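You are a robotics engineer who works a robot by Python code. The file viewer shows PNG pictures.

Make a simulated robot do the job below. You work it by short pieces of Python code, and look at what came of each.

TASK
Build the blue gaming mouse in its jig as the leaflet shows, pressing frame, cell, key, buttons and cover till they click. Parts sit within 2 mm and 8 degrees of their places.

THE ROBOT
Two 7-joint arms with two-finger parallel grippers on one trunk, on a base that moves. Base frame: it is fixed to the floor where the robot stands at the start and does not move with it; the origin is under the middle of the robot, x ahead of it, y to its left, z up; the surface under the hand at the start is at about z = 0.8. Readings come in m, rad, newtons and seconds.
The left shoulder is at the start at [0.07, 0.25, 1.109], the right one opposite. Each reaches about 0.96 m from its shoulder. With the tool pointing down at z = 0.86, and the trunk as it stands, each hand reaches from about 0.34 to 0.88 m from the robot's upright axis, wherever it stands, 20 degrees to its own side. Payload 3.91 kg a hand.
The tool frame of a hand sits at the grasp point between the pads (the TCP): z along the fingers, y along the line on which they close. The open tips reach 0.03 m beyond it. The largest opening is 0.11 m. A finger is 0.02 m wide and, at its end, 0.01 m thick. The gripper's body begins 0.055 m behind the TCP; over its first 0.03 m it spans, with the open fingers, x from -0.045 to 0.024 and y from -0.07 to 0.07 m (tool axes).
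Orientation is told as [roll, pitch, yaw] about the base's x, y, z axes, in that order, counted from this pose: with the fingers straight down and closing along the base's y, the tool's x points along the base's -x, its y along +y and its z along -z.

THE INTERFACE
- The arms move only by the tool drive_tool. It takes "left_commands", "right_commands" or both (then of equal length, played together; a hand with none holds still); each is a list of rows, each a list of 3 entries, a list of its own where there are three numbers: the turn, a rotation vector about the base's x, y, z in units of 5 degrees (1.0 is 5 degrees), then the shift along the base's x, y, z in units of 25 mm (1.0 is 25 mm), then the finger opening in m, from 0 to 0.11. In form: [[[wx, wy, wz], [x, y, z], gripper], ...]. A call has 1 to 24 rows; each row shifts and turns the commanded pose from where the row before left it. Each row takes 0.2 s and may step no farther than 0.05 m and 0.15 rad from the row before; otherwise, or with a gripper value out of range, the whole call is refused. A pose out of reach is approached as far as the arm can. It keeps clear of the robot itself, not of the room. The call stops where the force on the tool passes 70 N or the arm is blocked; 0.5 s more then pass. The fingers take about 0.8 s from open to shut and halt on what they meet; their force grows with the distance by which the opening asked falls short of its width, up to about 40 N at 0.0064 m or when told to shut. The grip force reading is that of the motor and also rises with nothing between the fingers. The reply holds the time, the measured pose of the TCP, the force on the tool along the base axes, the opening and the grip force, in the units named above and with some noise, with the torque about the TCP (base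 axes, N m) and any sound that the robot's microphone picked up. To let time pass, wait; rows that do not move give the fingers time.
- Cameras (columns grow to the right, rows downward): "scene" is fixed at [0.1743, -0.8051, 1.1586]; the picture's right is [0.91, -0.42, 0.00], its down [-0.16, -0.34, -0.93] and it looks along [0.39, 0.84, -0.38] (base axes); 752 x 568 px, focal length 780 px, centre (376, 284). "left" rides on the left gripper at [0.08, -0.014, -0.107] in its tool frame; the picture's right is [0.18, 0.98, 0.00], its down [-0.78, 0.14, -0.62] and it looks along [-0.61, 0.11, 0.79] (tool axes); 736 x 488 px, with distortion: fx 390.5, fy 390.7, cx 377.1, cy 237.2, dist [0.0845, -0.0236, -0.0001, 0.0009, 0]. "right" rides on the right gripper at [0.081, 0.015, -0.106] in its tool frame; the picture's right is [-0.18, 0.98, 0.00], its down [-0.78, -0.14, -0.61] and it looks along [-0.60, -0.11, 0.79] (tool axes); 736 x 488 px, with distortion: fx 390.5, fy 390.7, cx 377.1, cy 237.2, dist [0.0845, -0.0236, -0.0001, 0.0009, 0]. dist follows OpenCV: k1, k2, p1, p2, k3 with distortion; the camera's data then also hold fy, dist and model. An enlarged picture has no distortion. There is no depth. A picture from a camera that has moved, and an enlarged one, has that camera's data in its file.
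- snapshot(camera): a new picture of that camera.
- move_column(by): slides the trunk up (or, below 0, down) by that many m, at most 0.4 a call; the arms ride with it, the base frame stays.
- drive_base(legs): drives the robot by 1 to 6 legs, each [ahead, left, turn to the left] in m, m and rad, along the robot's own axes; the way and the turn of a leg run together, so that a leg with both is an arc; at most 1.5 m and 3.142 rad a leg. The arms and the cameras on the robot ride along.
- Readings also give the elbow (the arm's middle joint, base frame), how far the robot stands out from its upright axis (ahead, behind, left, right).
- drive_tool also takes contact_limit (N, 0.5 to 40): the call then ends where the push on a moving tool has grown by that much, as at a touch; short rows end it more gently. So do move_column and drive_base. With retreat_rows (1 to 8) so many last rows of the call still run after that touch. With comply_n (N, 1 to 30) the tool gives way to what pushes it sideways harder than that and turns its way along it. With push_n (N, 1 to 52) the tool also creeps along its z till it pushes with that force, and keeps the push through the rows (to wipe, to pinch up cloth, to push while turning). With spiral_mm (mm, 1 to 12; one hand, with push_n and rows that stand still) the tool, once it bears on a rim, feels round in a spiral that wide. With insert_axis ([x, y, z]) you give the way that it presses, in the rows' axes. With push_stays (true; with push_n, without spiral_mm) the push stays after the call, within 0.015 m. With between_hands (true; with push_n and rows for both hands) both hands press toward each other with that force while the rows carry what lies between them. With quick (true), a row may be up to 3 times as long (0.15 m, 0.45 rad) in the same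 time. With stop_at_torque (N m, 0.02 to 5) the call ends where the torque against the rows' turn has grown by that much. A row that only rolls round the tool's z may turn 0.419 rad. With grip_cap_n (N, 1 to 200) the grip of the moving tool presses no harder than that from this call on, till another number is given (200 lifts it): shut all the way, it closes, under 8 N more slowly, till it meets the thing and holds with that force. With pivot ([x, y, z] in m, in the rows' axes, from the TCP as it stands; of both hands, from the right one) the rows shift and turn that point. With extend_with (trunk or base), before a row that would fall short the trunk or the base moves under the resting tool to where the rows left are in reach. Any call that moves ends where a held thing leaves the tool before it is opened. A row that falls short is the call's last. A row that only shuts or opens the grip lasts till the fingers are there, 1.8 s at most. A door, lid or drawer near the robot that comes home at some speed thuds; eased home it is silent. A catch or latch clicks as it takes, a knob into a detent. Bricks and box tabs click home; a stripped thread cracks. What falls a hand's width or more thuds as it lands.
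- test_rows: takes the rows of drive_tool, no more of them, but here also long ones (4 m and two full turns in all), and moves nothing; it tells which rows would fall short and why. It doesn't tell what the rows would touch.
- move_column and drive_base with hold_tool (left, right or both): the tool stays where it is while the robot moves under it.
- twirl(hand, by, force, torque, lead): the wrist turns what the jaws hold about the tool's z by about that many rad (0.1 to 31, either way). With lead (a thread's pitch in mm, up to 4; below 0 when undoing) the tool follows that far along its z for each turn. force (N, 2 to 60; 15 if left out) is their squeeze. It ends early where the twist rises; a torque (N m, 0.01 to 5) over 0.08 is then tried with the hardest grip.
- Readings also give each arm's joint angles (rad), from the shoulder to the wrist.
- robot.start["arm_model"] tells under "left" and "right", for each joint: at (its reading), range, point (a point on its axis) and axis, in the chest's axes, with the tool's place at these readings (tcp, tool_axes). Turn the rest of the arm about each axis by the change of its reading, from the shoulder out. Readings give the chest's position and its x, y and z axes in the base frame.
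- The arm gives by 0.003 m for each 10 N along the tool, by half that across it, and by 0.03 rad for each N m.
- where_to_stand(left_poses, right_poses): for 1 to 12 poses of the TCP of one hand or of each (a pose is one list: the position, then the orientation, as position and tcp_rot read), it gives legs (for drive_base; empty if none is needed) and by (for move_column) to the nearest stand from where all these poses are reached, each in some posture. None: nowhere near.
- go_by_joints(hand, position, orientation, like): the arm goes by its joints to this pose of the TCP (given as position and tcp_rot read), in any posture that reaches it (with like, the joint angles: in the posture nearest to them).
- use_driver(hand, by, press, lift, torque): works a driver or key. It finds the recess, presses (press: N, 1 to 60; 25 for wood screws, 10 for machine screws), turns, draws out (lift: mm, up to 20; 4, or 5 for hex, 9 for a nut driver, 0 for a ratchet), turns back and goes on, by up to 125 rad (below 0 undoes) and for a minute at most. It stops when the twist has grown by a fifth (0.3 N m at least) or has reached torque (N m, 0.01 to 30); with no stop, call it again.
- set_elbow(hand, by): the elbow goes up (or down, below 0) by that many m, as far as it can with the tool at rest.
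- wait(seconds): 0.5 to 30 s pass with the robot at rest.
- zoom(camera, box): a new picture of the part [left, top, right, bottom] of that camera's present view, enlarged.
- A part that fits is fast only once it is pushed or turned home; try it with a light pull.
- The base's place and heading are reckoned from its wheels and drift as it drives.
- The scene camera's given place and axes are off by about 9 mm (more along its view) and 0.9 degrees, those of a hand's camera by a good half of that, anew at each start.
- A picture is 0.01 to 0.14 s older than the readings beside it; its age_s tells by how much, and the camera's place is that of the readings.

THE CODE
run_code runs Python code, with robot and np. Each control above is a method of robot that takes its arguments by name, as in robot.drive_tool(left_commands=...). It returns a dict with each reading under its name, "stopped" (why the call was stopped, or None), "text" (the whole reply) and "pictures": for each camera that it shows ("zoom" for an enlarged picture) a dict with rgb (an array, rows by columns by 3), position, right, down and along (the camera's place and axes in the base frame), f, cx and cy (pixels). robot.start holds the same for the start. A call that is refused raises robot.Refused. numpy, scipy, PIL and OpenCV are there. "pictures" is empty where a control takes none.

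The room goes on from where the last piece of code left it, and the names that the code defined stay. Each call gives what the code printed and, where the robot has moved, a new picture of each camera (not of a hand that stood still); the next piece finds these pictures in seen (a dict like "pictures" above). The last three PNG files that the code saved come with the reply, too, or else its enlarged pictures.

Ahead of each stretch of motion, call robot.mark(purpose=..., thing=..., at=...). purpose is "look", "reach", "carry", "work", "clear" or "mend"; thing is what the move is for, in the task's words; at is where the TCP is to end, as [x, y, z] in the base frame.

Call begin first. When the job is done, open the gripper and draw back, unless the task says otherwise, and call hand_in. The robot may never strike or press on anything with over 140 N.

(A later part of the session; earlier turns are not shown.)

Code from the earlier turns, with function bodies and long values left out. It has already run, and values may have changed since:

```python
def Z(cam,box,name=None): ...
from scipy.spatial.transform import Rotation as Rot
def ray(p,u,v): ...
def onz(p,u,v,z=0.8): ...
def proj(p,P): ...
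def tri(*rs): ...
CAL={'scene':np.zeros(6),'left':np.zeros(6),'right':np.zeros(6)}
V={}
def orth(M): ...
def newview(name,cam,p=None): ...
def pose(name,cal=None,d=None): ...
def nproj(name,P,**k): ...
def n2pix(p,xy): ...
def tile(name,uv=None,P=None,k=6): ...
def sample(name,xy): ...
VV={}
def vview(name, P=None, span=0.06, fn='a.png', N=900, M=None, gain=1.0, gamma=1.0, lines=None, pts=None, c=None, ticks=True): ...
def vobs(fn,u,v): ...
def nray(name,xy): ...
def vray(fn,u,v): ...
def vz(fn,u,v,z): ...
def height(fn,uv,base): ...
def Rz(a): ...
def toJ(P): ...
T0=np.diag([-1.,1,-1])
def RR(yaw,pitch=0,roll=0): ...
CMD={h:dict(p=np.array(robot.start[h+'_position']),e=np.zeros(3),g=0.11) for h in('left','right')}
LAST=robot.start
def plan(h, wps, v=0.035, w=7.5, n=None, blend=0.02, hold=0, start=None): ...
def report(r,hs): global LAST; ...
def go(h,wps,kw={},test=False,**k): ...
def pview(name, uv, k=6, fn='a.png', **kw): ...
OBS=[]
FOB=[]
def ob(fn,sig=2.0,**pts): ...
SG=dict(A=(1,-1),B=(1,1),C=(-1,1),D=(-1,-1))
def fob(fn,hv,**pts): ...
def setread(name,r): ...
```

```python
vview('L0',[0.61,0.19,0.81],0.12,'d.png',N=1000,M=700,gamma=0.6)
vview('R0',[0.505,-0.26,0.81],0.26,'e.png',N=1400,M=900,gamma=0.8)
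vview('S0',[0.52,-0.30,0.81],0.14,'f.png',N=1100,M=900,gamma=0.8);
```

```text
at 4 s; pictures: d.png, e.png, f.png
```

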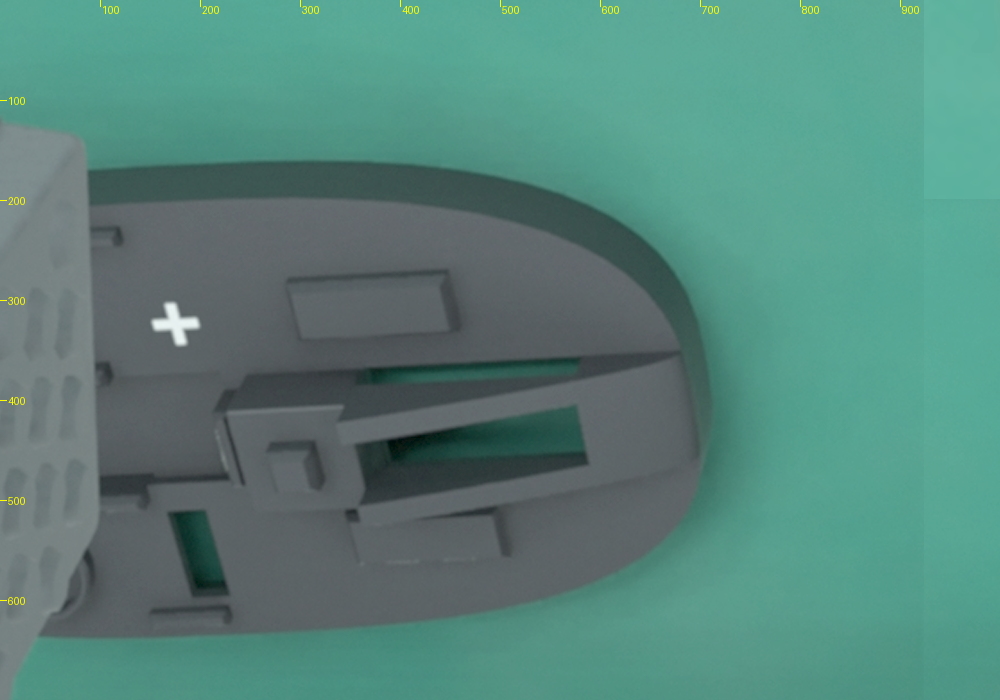

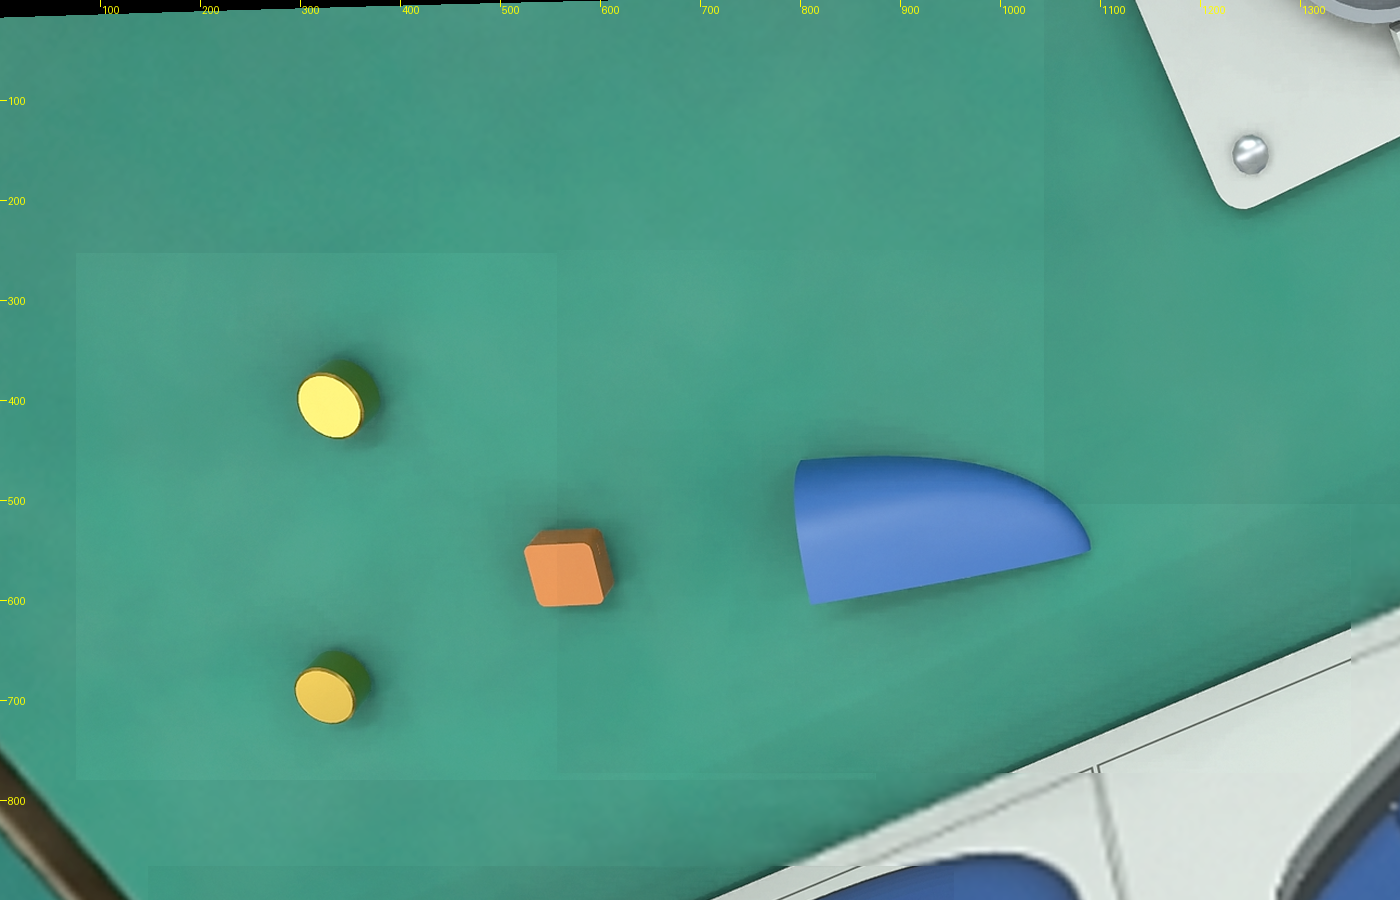

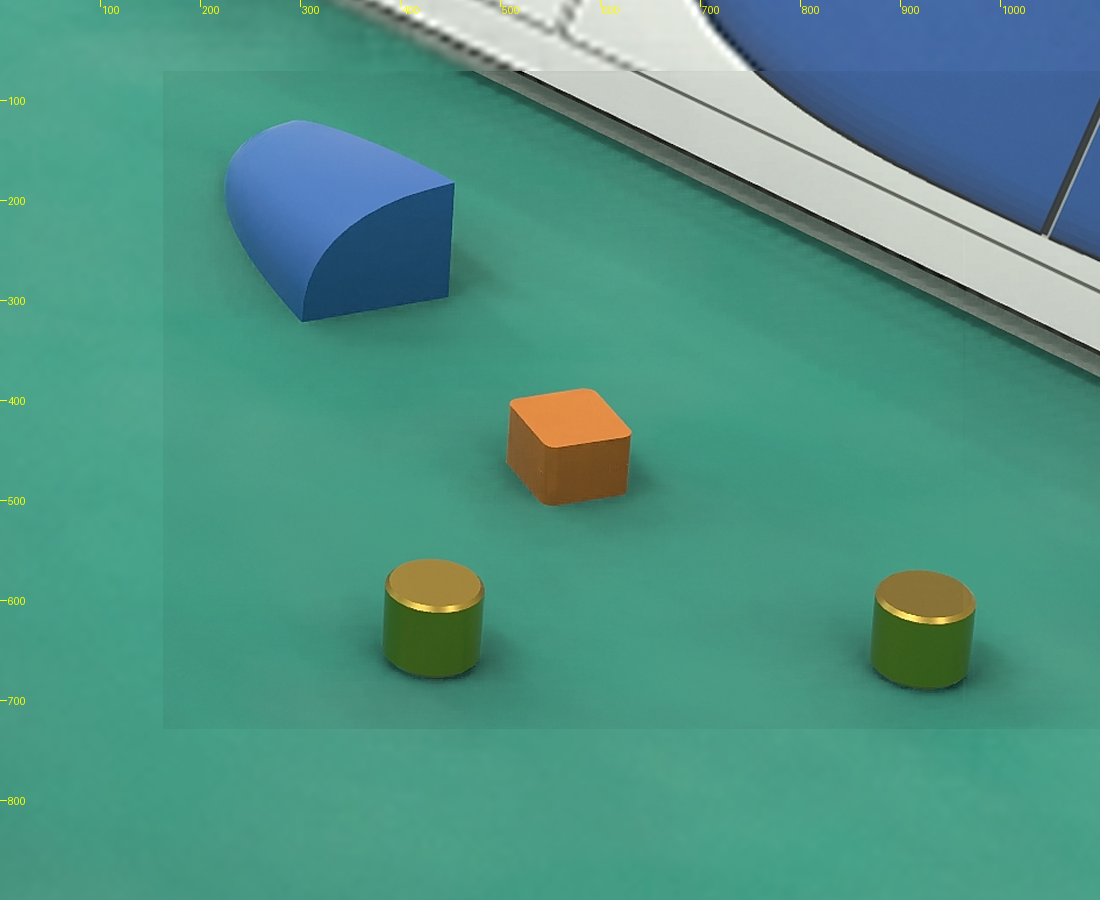

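```python
pview('R1',(430,45),7,'g.png',N=1100,M=600,gamma=0.8)
pview('R1',(375,185),5,'h.png',N=1100,M=600,gamma=0.7)
pview('R0',(378,180),4,'i.png',N=1400,M=600,gamma=0.7);
```

```text
at 4 s; pictures: g.png, h.png, i.png
```

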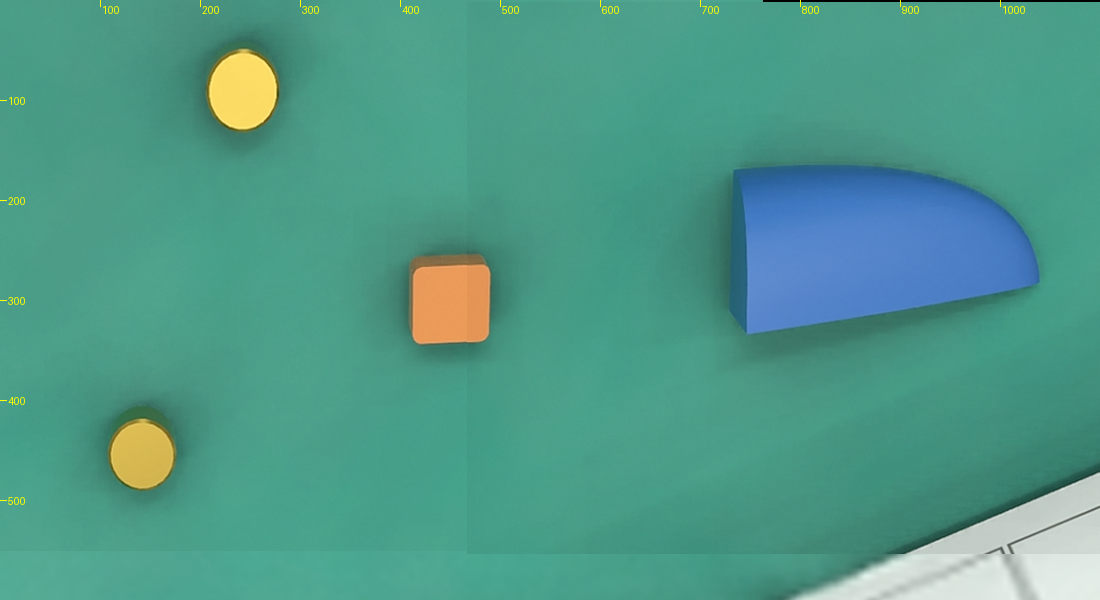

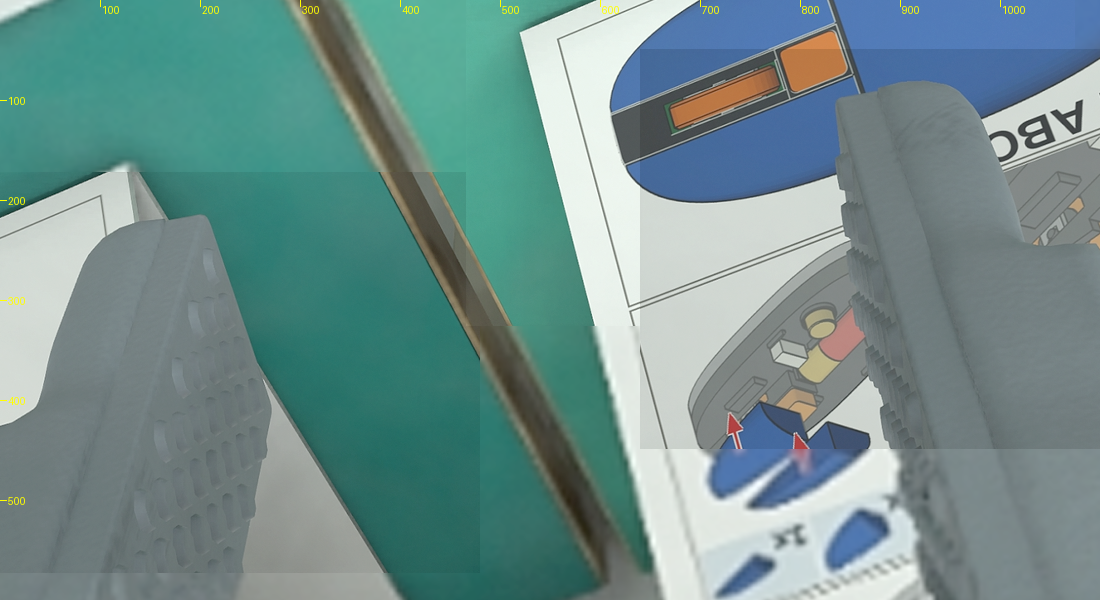

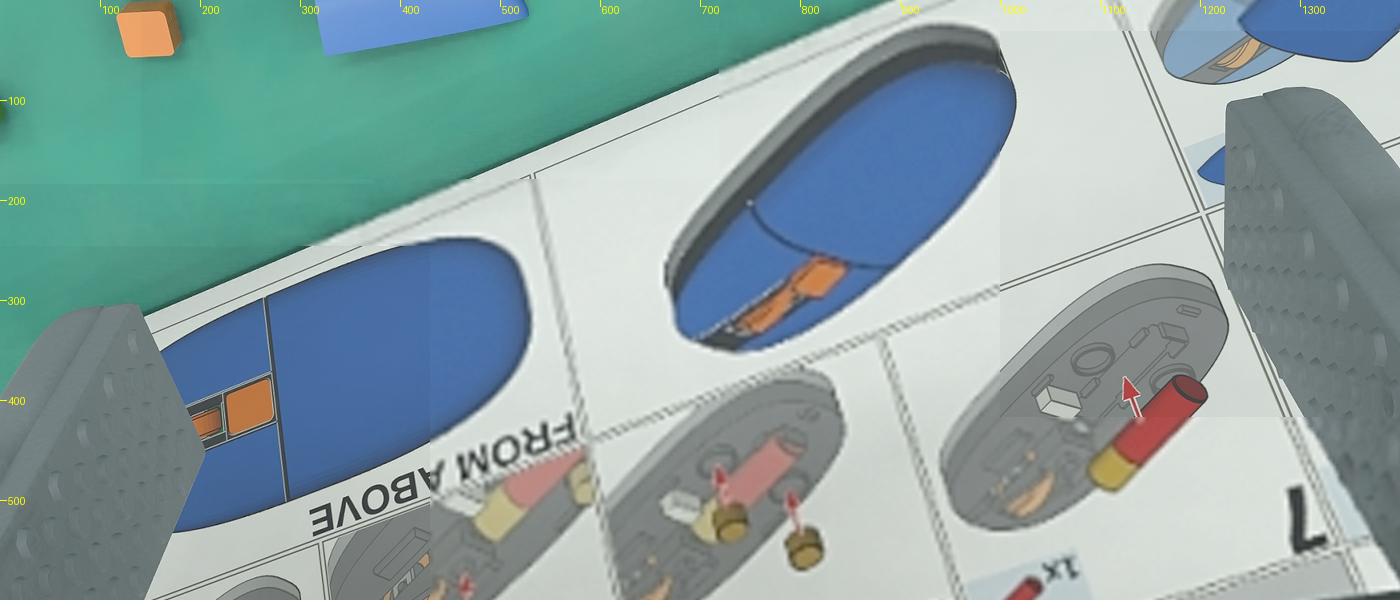

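```python
ob('a.png',trayS=(455,583),dongT=(463,194))
ob('b.png',plus=(415,657),minus=(321.5,940),slotFL=(658,292),slotFR=(732,291),dsFL=(611,673),dsFR=(712,671),dsRL=(599,708),dsRR=(698,706),kpost=(617,601))
ob('c.png',plus=(431,384),minus=(106,507),slotFL=(858,321),slotFR=(855,376),dsFL=(409,553),dsFR=(410,627),dsRR=(373,641),dsRL=(371,567),kpost=(604,469))
ob('d.png',plus=(176,324),slotFL=(577,405),slotFR=(588,464),dsFL=(206,510),dsFR=(229,595),dsRL=(169,512),dsRR=(192,596),kpost=(292,470))
ob('e.png',w1=(329.5,406),w2=(324.5,696),keyT=(564,574),bBtop=(810,604),bBout=(800,461),bBtip=(1091,550),sFR=(1250.5,154.5))
ob('f.png',w1=(434.5,583),w2=(925,594),keyT=(571,418),bBtop=(455,183),bBout=(302,322),bBin=(448,297))
ob('g.png',w1=(243,91),w2=(142.5,455),keyT=(451,304),bBtop=(747,334),bBout=(734,170),bBin=(729,310),bBtip=(1039,282))
fob('h.png','R1',A=(208,214),D=(272,403),B=(835,99))
fob('i.png','R0',A=(138,303),D=(206,452),B=(1226,101),C=(1224,275))
vview('S0',[0.40,-0.125,0.805],0.2,'/tmp/x.png',N=1200,M=700); ob('/tmp/x.png',sRL=(107,364),sRR=(350,549),sFR=(1089,302),sFL=(818,151))
from scipy.optimize import least_squares
NOM={}
for h,ns in (('left',['L0','L1']),('right',['R0','R1'])):
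    NOM[h]=(np.array([0.08,-0.014,-0.107] if h=='left' else [0.081,0.015,-0.106]),orth(sum(V[n]['read'][1].T@V[n]['R'] for n in ns)))
XO={'left':np.zeros(6),'right':np.zeros(6)}  # error of my copy of the nominal mount
FG=np.array([0.0095,0.0005])  # finger half width, corner stand-off
PT={}; LEVEL=[['pcbRL','pcbRR','hL','hR','winRR','winFL'],['lensT0','lensT1','lensT2','lensT3'],['plus','minus','dsFL','dsFR','dsRL','dsRR'],['w1','w2'],['bBout','bBin'],['sRL','sRR','sFR','sFL']]
def mount(h,cal=None,xo=None):
    c=(CAL if cal is None else cal)[h]; x=(XO if xo is None else xo)[h]; t,R=NOM[h]; R=R@Rot.from_rotvec(x[3:]).as_matrix()
    return t+x[:3]+R@c[:3],R@Rot.from_rotvec(c[3:]).as_matrix()
def tcp(name):
    o,R=pose(name); t,Rm=mount(V[name]['cam']); Rt=R@Rm.T; return o-Rt@t,Rt
def ypr(Rt): return Rot.from_matrix(Rt@T0).as_euler('xyz',degrees=True)[::-1]
def BA(verbose=True):
    from collections import Counter
    cnt={}
    for k,n,xy,s in OBS: cnt.setdefault(k,set()).add('S' if V[n]['cam']=='scene' else n)
    names=[k for k in cnt if len(cnt[k])>=2]; O=[o for o in OBS if o[0] in names]
    for k in names:
        if k not in PT: PT[k]=tri(*[nray(n,xy) for kk,n,xy,s in O if kk==k])[0]
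    hv=[n for n in V if V[n]['cam']!='scene' and (any(o[1]==n for o in O) or any(f[0]==n for f in FOB))]
    x0=np.r_[CAL['scene'],CAL['left'],CAL['right'],XO['left'],XO['right'],FG,np.concatenate([np.r_[V[n]['d'],V[n]['w']] for n in hv]),np.concatenate([PT[k] for k in names])]
    i0=32+7*len(hv); ix={k:i for i,k in enumerate(names)}
    vs=sorted(set([o[1] for o in O]+[f[3] for f in FOB]+hv)); vi={n:i for i,n in enumerate(vs)}
    oi=np.array([ix[o[0]] for o in O]); ov=np.array([vi[o[1]] for o in O]); oxy=np.array([o[2] for o in O]); os_=np.array([o[3] for o in O])
    def put(x):
        CAL['scene'],CAL['left'],CAL['right'],XO['left'],XO['right']=x[:30].reshape(5,6).copy(); FG[:]=x[30:32]
        for i,n in enumerate(hv): V[n]['d']=x[32+7*i:38+7*i].copy(); V[n]['w']=x[38+7*i]
    def res(x):
        put(x); P=x[i0:].reshape(-1,3); ps=[pose(n) for n in vs]; Os=np.array([p[0] for p in ps]); Rs=np.array([p[1] for p in ps])
        Q=np.einsum('ni,nij->nj',P[oi]-Os[ov],Rs[ov]); r=[((Q[:,:2]/Q[:,2:]-oxy)/os_[:,None]).ravel()]
        ms={h:mount(h) for h in NOM}; T={}
        for n in hv:
            t,Rm=ms[V[n]['cam']]; Rt=Rs[vi[n]]@Rm.T; T[n]=(Os[vi[n]]-Rt@t,Rt)
        for h_,sx,sy,n,xy,s in FOB:
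            q=(T[h_][0]+T[h_][1]@[sx*FG[0],sy*(V[h_]['w']/2+FG[1]),0.03]-Os[vi[n]])@Rs[vi[n]]; r.append((q[:2]/q[2]-xy)/s)
        for n in hv:
            v=V[n]; E=T[n][1]@v['read'][1].T
            r+=[v['d'][:3]/.001,v['d'][3:]/.002,(T[n][0]-v['read'][0])/.001,np.array([E[2,1],E[0,2],E[1,0]])/.002,[(v['w']-v['w0'])/.0005]]
        r+=[CAL['scene']/np.r_[[.009]*3,[.012]*3],CAL['left']/np.r_[[.004]*3,[.007]*3],CAL['right']/np.r_[[.004]*3,[.007]*3],XO['left']/np.r_[[.0003]*3,[.002]*3],XO['right']/np.r_[[.0003]*3,[.002]*3],(FG-[.01,.0005])/.001]
        for g in LEVEL:
            z=P[[ix[k] for k in g if k in ix],2]
            if len(z)>1: r.append((z-z.mean())/.0001)
        return np.concatenate(r)
    s=least_squares(res,x0,x_scale=1e-3,loss='soft_l1',f_scale=2.0); r=res(s.x)
    for k,i in ix.items(): PT[k]=s.x[i0+3*i:i0+3*i+3].copy()
    e=np.linalg.norm(r[:2*len(O)].reshape(-1,2),axis=1)
    print('BA rms',round(float(np.sqrt((e**2).mean())),2),'bad',[(O[i][0],O[i][1],round(float(e[i]),1)) for i in np.where(e>2.5)[0]],'finger',np.linalg.norm(r[2*len(O):2*len(O)+2*len(FOB)].reshape(-1,2),axis=1).round(1))
    if verbose:
        print(CAL,FG)
        for n in hv: print(n,'d',V[n]['d'],'tcp',tcp(n)[0],ypr(tcp(n)[1]).round(2),'tcp-read',tcp(n)[0]-V[n]['read'][0],'w',round(V[n]['w'],4),V[n]['w0'])
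BA()
for k in PT: print(k,PT[k])
```

```text
BA rms 0.33 bad [] finger [0.4 0.2 0.7 0.4 0.6 0.5 0.9 0.6 0.3 1.1 0.2 1.1 0.  0.6 1.  0.5 0.2]
{'scene': array([-0.0082,  0.0027,  0.0005,  0.0023,  0.0064, -0.0025]), 'left': array([-0.0003,  0.0034, -0.0054, -0.0023,  0.0092, -0.0023]), 'right': array([ 0.0014,  0.0073, -0.0043,  0.0065,  0.    ,  0.0139])} [0.0095 0.0008]
R0 d [-0.0002 -0.     -0.0003  0.001   0.0003  0.0003] tcp [ 0.4809 -0.1379  1.1092] [ 0.04 -0.04 -0.03] tcp-read [-0.0001  0.0005  0.0004] w 0.1099 0.1098
L0 d [ 0.0005  0.0011 -0.0004  0.0005  0.0002  0.0003] tcp [0.4839 0.2713 1.085 ] [0.03 0.11 0.01] tcp-read [-0.0007 -0.0005  0.0005] w 0.11 0.1103
L1 d [ 0.0013  0.     -0.0007 -0.0002 -0.0001  0.0003] tcp [0.4143 0.1956 1.0203] [-88.22   0.13  -0.12] tcp-read [-0.0003 -0.0008  0.0006] w 0.059 0.0588
R1 d [ 0.0001  0.0005  0.0009 -0.0007  0.     -0.0005] tcp [ 0.4868 -0.3379  1.2017] [ 0.17 -0.06  0.2 ] tcp-read [-0.0003 -0.0007 -0.001 ] w 0.0499 0.0499
pcbRL [0.4074 0.1892 0.8133]
pcbRR [0.4162 0.1501 0.8133]
hL [0.4153 0.1858 0.8133]
hR [0.4364 0.1598 0.8133]
swL [0.4484 0.1922 0.8194]
swR [0.4544 0.1649 0.8194]
pad1 [0.4217 0.1885 0.8141]
pad4 [0.4317 0.1907 0.8142]
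winRR [0.4376 0.1683 0.8133]
winFL [0.4521 0.1859 0.8133]
railA [0.4137 0.1477 0.8114]
railB [0.4067 0.1786 0.8115]
lensT0 [0.3436 0.1719 0.8043]
lensT1 [0.3451 0.1523 0.8043]
lensT2 [0.361  0.1534 0.8043]
lensT3 [0.3594 0.1732 0.8043]
lensO [0.3525 0.1598 0.8046]
prism [0.3518 0.1697 0.8105]
trayS [ 0.4704 -0.0056  0.8049]
dongT [0.4529 0.0723 0.8227]
plus [0.6169 0.1557 0.8111]
minus [0.6268 0.1155 0.8111]
slotFL [0.6152 0.2046 0.8179]
slotFR [0.623  0.2065 0.8181]
dsFL [0.6422 0.1588 0.8111]
dsFR [0.6542 0.1617 0.8111]
dsRL [0.6434 0.1542 0.8111]
dsRR [0.6553 0.157  0.8111]
kpost [0.6268 0.1724 0.8247]
w1 [ 0.485  -0.3221  0.8107]
w2 [ 0.5373 -0.3494  0.8107]
keyT [ 0.5236 -0.2929  0.8091]
bBtop [ 0.5357 -0.2449  0.8182]
bBout [ 0.5138 -0.2427  0.8007]
bBtip [ 0.5413 -0.192   0.8014]
sFR [ 0.4771 -0.1458  0.8063]
bBin [ 0.5357 -0.2449  0.8007]
at 4 s; pictures: x.png
```

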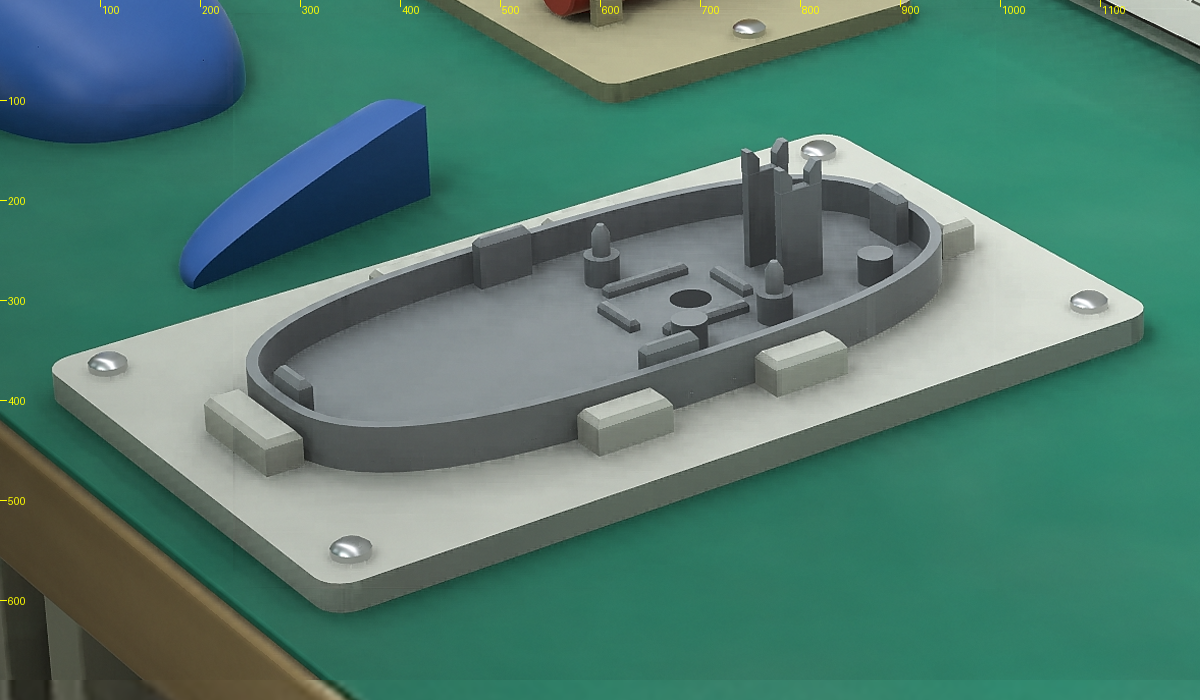

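```python
robot.mark(purpose='reach',thing='lens',at=[0.3518,0.1697,0.8352])
r=go('left',[([0.3518,0.1697,0.853],-175.7,0.02)])
```

```text
left p [0.3504, 0.1703, 0.8545] rot [   0.11    0.23 -175.73] F [-0.1, 0.0, 0.4] T [-0.03, 0.01, -0.01] w 0.019 gf 0.1 cmd [0.3518 0.1697 0.853 ] elbow [0.3366, 0.5421, 1.0406]
t 7.1 stopped None {"left joints allow a turn about the tool's z of": [1.571, -4.538]}
at 7 s; pictures: scene, left
```

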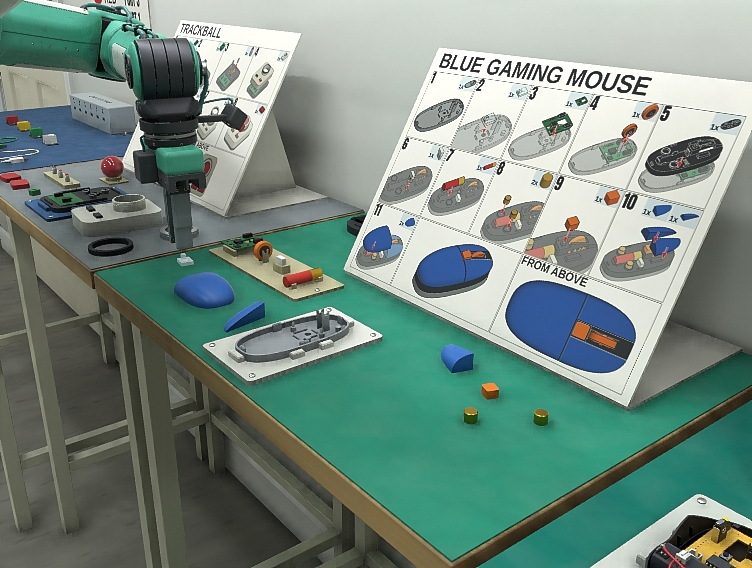

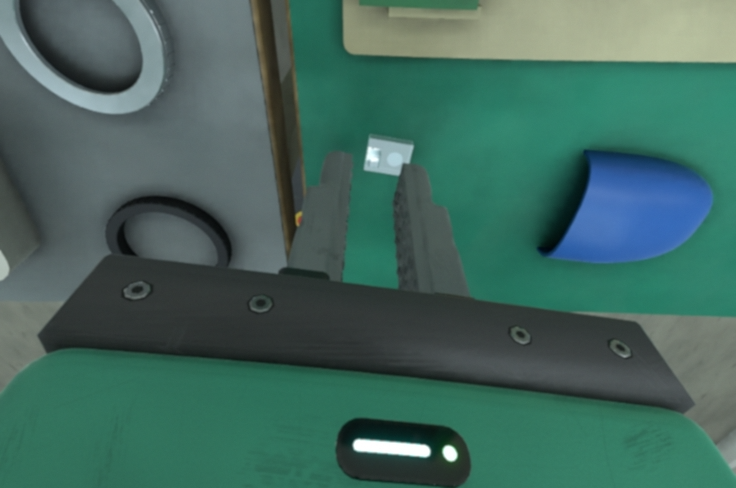

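```python
NV=[1]
def stop(h,P=(),uv=(),sP=(),k=6):
    NV[0]+=1; n=h[0].upper()+str(NV[0]); s='S'+str(NV[0])
    newview(n,h); setread(n,LAST)
    for p in P: tile(n,P=p,k=k)
    for p in uv: tile(n,p,k=k)
    if len(sP):
        newview(s,'scene')
        for p in sP: tile(s,P=p)
    print('views',n,s); return n,s
def fingers(n):
    p,R=tcp(n); w=V[n]['w']/2+FG[1]; a=FG[0]
    return [[p+R@[sx*a,sy*w,z] for sx,z in((1,0.02),(1,.03),(-1,.03),(-1,.02))] for sy in(-1,1)]
n,s=stop('left',uv=[(378,170),(430,20),(590,175),(670,190),(590,240),(670,240)],sP=[[0.352,0.17,0.82]])
vview(n,PT['prism']+[-0.004,0,0],0.05,'a.png',N=1000,gamma=0.8,lines=fingers(n),pts=list(PT.values()))
vview(s,[0.352,0.17,0.82],0.06,'b.png',N=800,M=700,gamma=0.8,lines=fingers(n),pts=list(PT.values()))
pview(n,(430,25),8,'c.png',N=1100,M=400,gamma=0.8,pts=list(PT.values()));
```

```text
views L2 S2
at 7 s; pictures: a.png, b.png, c.png
```

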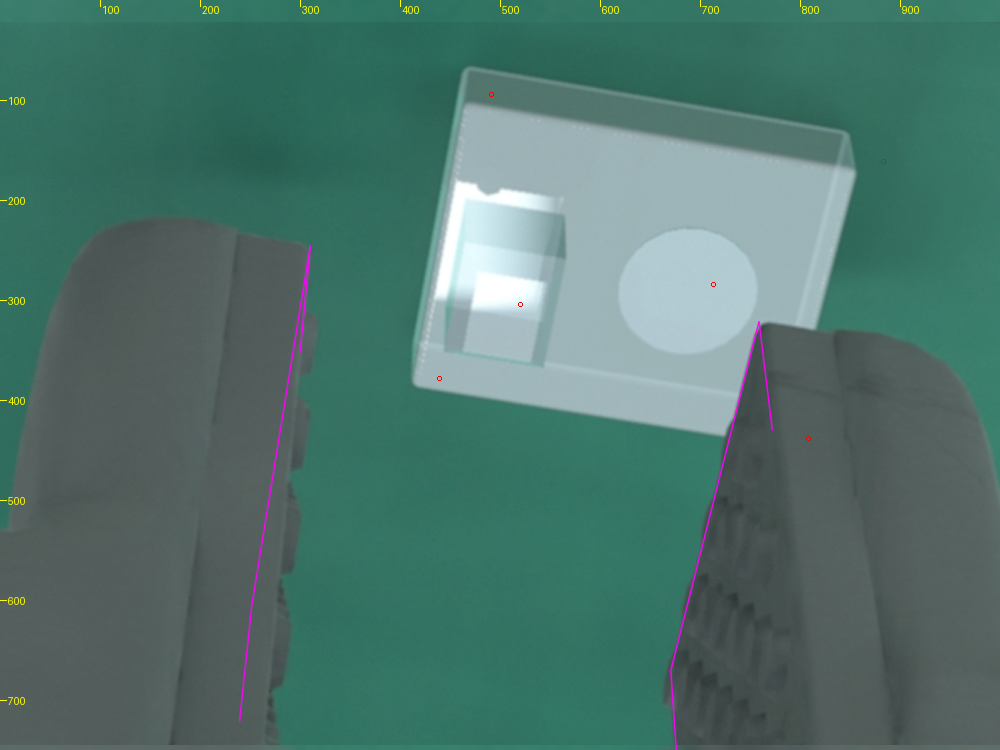

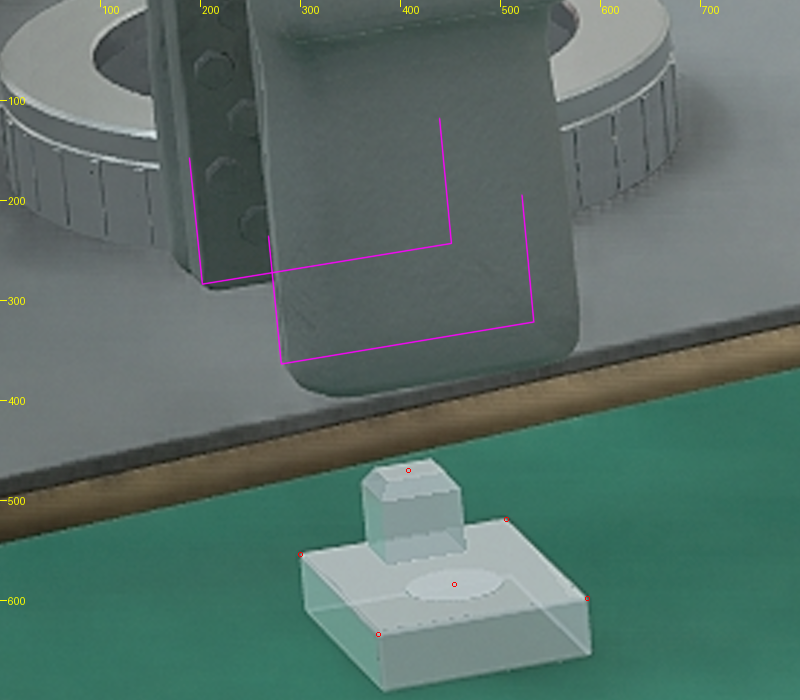

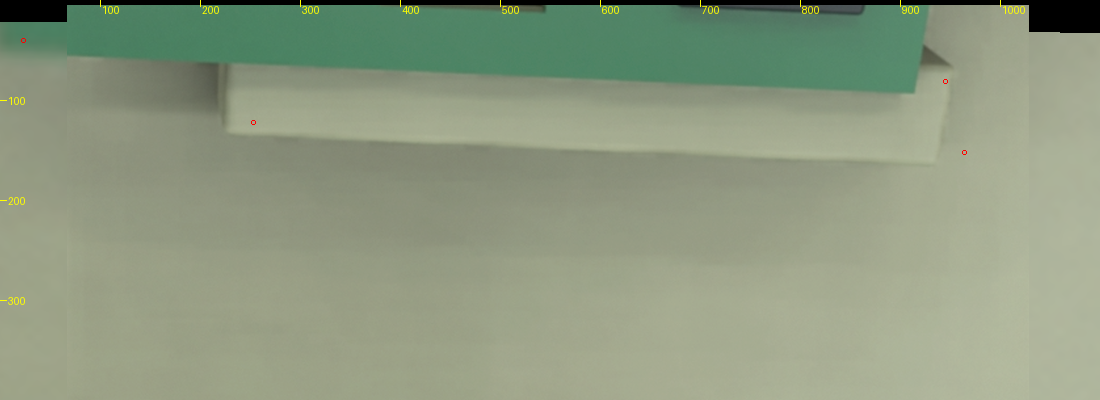

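```python
ob('a.png',sig=3,lensT3=(463,103),lensT2=(857,171),lensT0=(412,386),lensO=(688,291),prism=(504,316))
fob('a.png',n,A=(311,244),B=(759,322))
fob('b.png',n,D=(207,291))
ob('c.png',pcbRR=(915,94),railA=(936,163),railB=(225,132))
BA(); print(PT['prism'],PT['lensT0'],PT['lensT2'],CMD['left'])
```

```text
BA rms 0.41 bad [] finger [0.3 0.2 1.2 0.5 0.3 0.5 0.5 0.3 0.1 1.2 0.3 1.4 0.2 0.7 0.7 0.3 0.4 0.6 0.2 1.3]
{'scene': array([-0.0084,  0.002 ,  0.002 ,  0.0021,  0.006 , -0.0019]), 'left': array([-0.0003,  0.0036, -0.0055, -0.0016,  0.0101, -0.0019]), 'right': array([ 0.0012,  0.0075, -0.0046,  0.0074,  0.0008,  0.0145])} [0.0096 0.0008]
R0 d [-0.0003 -0.     -0.0002  0.001   0.0003  0.0002] tcp [ 0.4809 -0.1379  1.1092] [ 0.03 -0.04 -0.03] tcp-read [-0.0001  0.0005  0.0004] w 0.11 0.1098
L0 d [ 0.0006  0.0012 -0.0004  0.0002 -0.      0.0004] tcp [0.484  0.2715 1.0851] [0.03 0.1  0.04] tcp-read [-0.0006 -0.0003  0.0006] w 0.1101 0.1103
L1 d [ 0.0011  0.0001 -0.0006 -0.0001  0.0006  0.0002] tcp [0.4141 0.1957 1.0204] [-88.22   0.13  -0.11] tcp-read [-0.0005 -0.0007  0.0007] w 0.059 0.0588
R1 d [ 0.0001  0.0006  0.0008 -0.0006  0.0001 -0.0005] tcp [ 0.4868 -0.3378  1.2016] [ 0.17 -0.06  0.21] tcp-read [-0.0003 -0.0006 -0.0011] w 0.0499 0.0499
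L2 d [ 0.0003 -0.0002  0.0001 -0.0022 -0.0002 -0.0001] tcp [0.3502 0.1698 0.854 ] [-175.71    0.24    0.02] tcp-read [-0.0002 -0.0005 -0.0005] w 0.019 0.019
[0.3516 0.17   0.811 ] [0.3435 0.1725 0.8048] [0.3608 0.1539 0.8048] {'p': array([0.3518, 0.1697, 0.853 ]), 'e': array([-175.7,    0. ,    0. ]), 'g': 0.02}
at 7 s; pictures: none, as the robot has not moved
```

```python
def sync(n,rot=False):
    h=V[n]['cam']; p,R=tcp(n); CMD[h]['p']=p.copy()
    if rot:
        e=ypr(R); e[0]=CMD[h]['e'][0]+(e[0]-CMD[h]['e'][0]+180)%360-180; CMD[h]['e']=e
def grip(h,g,cap=None,n=1):
    kw={} if cap is None else dict(grip_cap_n=cap)
    r=robot.drive_tool(**{h+'_commands':[[[0,0,0],[0,0,0],g]]*n},**kw); CMD[h]['g']=g; report(r,[h]); return r
sync('L2')
r=go('left',[([0.3516,0.170,0.8358],None,None)],n=3)
r=grip('left',0.0,cap=15)
n,s=stop('left',uv=[(385,175),(430,20)],sP=[[0.352,0.17,0.81]])
vview(n,PT['prism']+[0,0,-0.004],0.05,'a.png',N=1000,gamma=0.8,lines=fingers(n),pts=list(PT.values()))
vview(s,[0.352,0.17,0.81],0.06,'b.png',N=800,M=600,gamma=0.8,lines=fingers(n),pts=list(PT.values()));
```

```text
left p [0.3511, 0.1702, 0.8362] rot [   0.11    0.11 -175.73] F [0.4, -0.4, 0.7] T [-0.01, -0.01, -0.01] w 0.019 gf 0.1 cmd [0.3516 0.17   0.8358] elbow [0.3323, 0.5416, 1.0371]
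t 8.1 stopped None {"left joints allow a turn about the tool's z of": [1.571, -4.538]}
left p [0.3519, 0.1704, 0.8361] rot [  -0.17   -0.06 -175.67] F [-0.5, 0.0, 0.5] T [-0.01, 0.0, -0.03] w 0.0039 gf 17.0 cmd [0.3516 0.17   0.8358] elbow [0.3323, 0.5416, 1.0371]
t 10.0 stopped None {'left_mean force': [0.03, -0.38, 0.26], 'right_mean force': [0.19, -0.11, 0.17], "left joints allow a turn about the tool's z of": [1.571, -4.538]}
views L3 S3
at 10 s; pictures: scene, left, a.png, b.png
```

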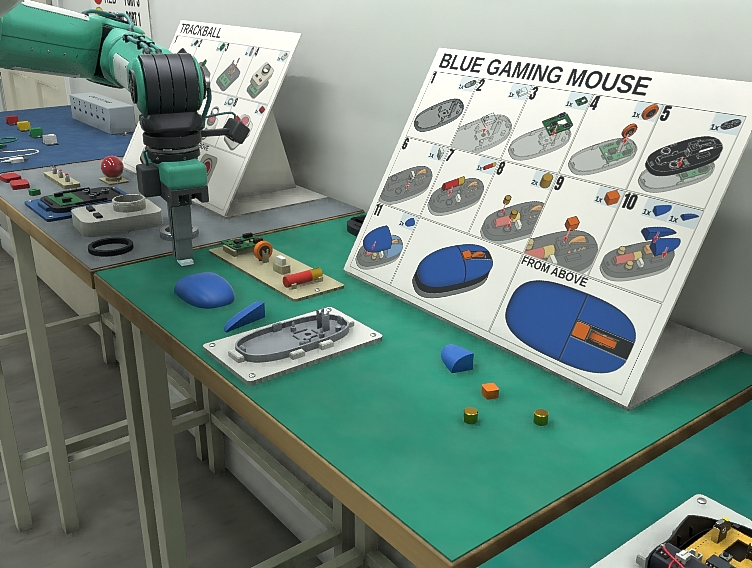

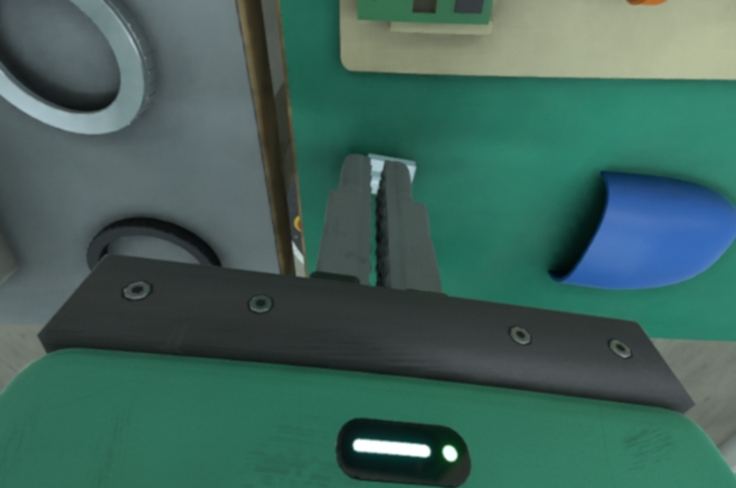

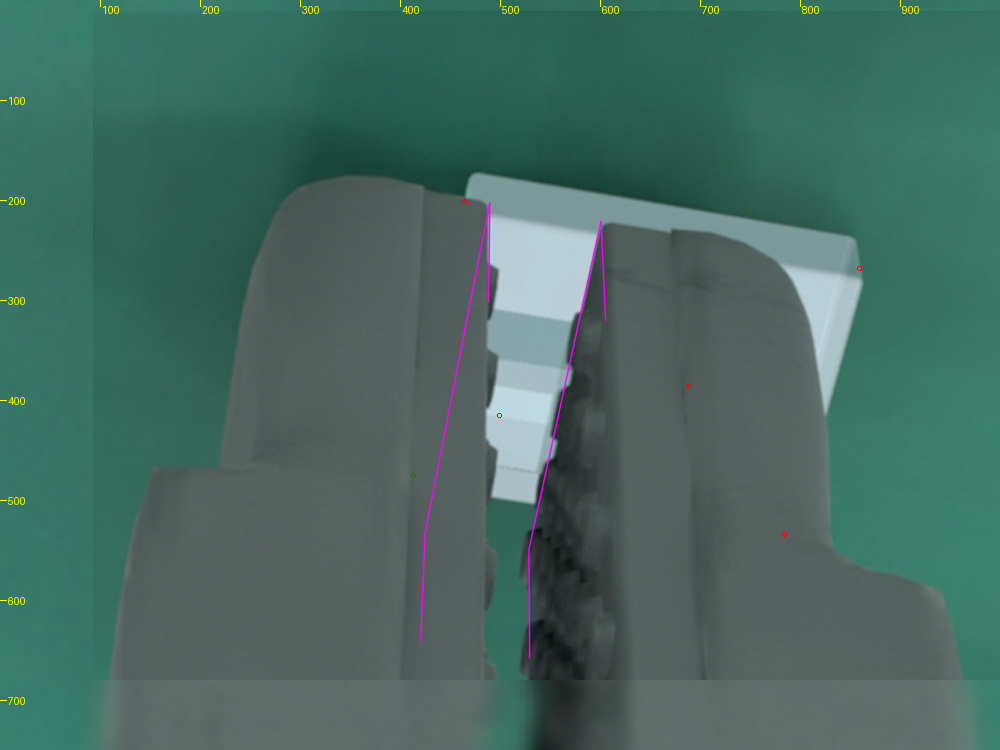

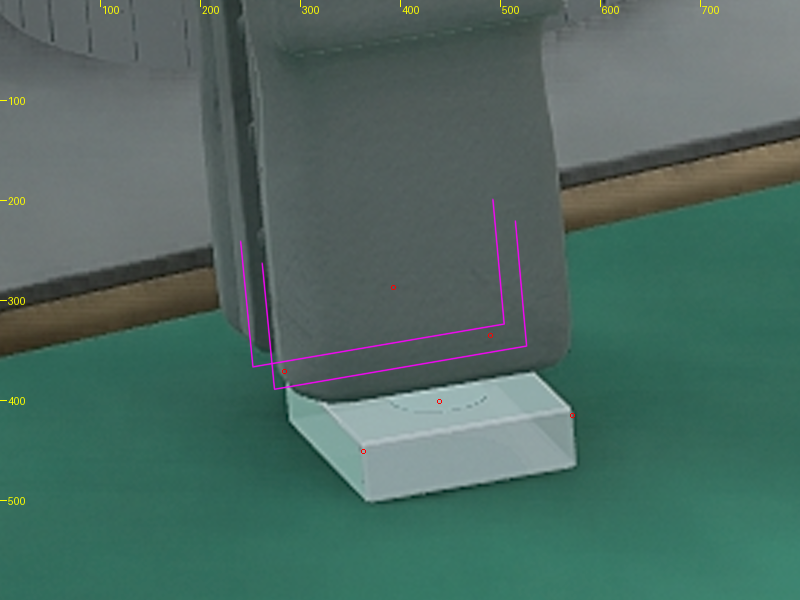

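```python
def getob(k,n): return [o for o in OBS if o[0]==k and o[1]==n][0][1:3]
def rz(r,z): o,d=r; return o+d*(z-o[2])/d[2]
scr=np.array([rz(nray(*getob(k,'S0')),PT['sFR'][2]) for k in('sRL','sRR','sFR','sFL')])
JC=np.mean(scr,0);ax=(scr[2]+scr[3]-scr[0]-scr[1]);JA=np.arctan2(ax[1],ax[0]);print(JC,np.degrees(JA),toJ(scr))
def J(x,y=None,z=None):
    q=np.array(x,float) if y is None else np.array([x,y,z],float)
    return q/1000@Rz(JA).T+[JC[0],JC[1],0.8]
JD=np.degrees(JA)
robot.mark(purpose='carry',thing='lens',at=J(7,0,42.5).tolist())
r=go('left',[([0.353,0.165,0.878],-172,None),(J(7,30,90),JD-94,None),(J(7,0,80),JD-90,None)])
n,s=stop('left',P=[J(x,y,8) for x in(-55,-12,30,65) for y in (28,-12)],uv=[(385,175)],sP=[J(10,0,30)],k=5)
vview(n,J(0,0,8),0.2,'a.png',N=1500,M=900,gamma=0.8)
vview(n,J(25,0,8),0.08,'b.png',N=1400,M=1100,gamma=0.8)
vview(s,J(10,0,48),0.06,'c.png',N=800,M=600,gamma=0.8,lines=fingers(n));
```

```text
[ 0.3986 -0.1221  0.8069] 12.546593959589213 [[-71.0102  39.676    6.8859]
 [-70.7118 -39.676    6.8859]
 [ 71.0994 -39.7426   6.8859]
 [ 70.6225  39.7426   6.8859]]
left p [0.4036, -0.1234, 0.8812] rot [  0.    -0.34 -77.46] F [-0.4, -0.1, 0.3] T [-0.03, 0.04, -0.04] w 0.0039 gf 17.5 cmd [ 0.4054 -0.1206  0.88  ] elbow [0.4625, 0.241, 1.0199]
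t 13.7 stopped None {"left joints allow a turn about the tool's z of": [3.316, -2.618]}
views L4 S4
at 14 s; pictures: scene, left, a.png, b.png, c.png
```

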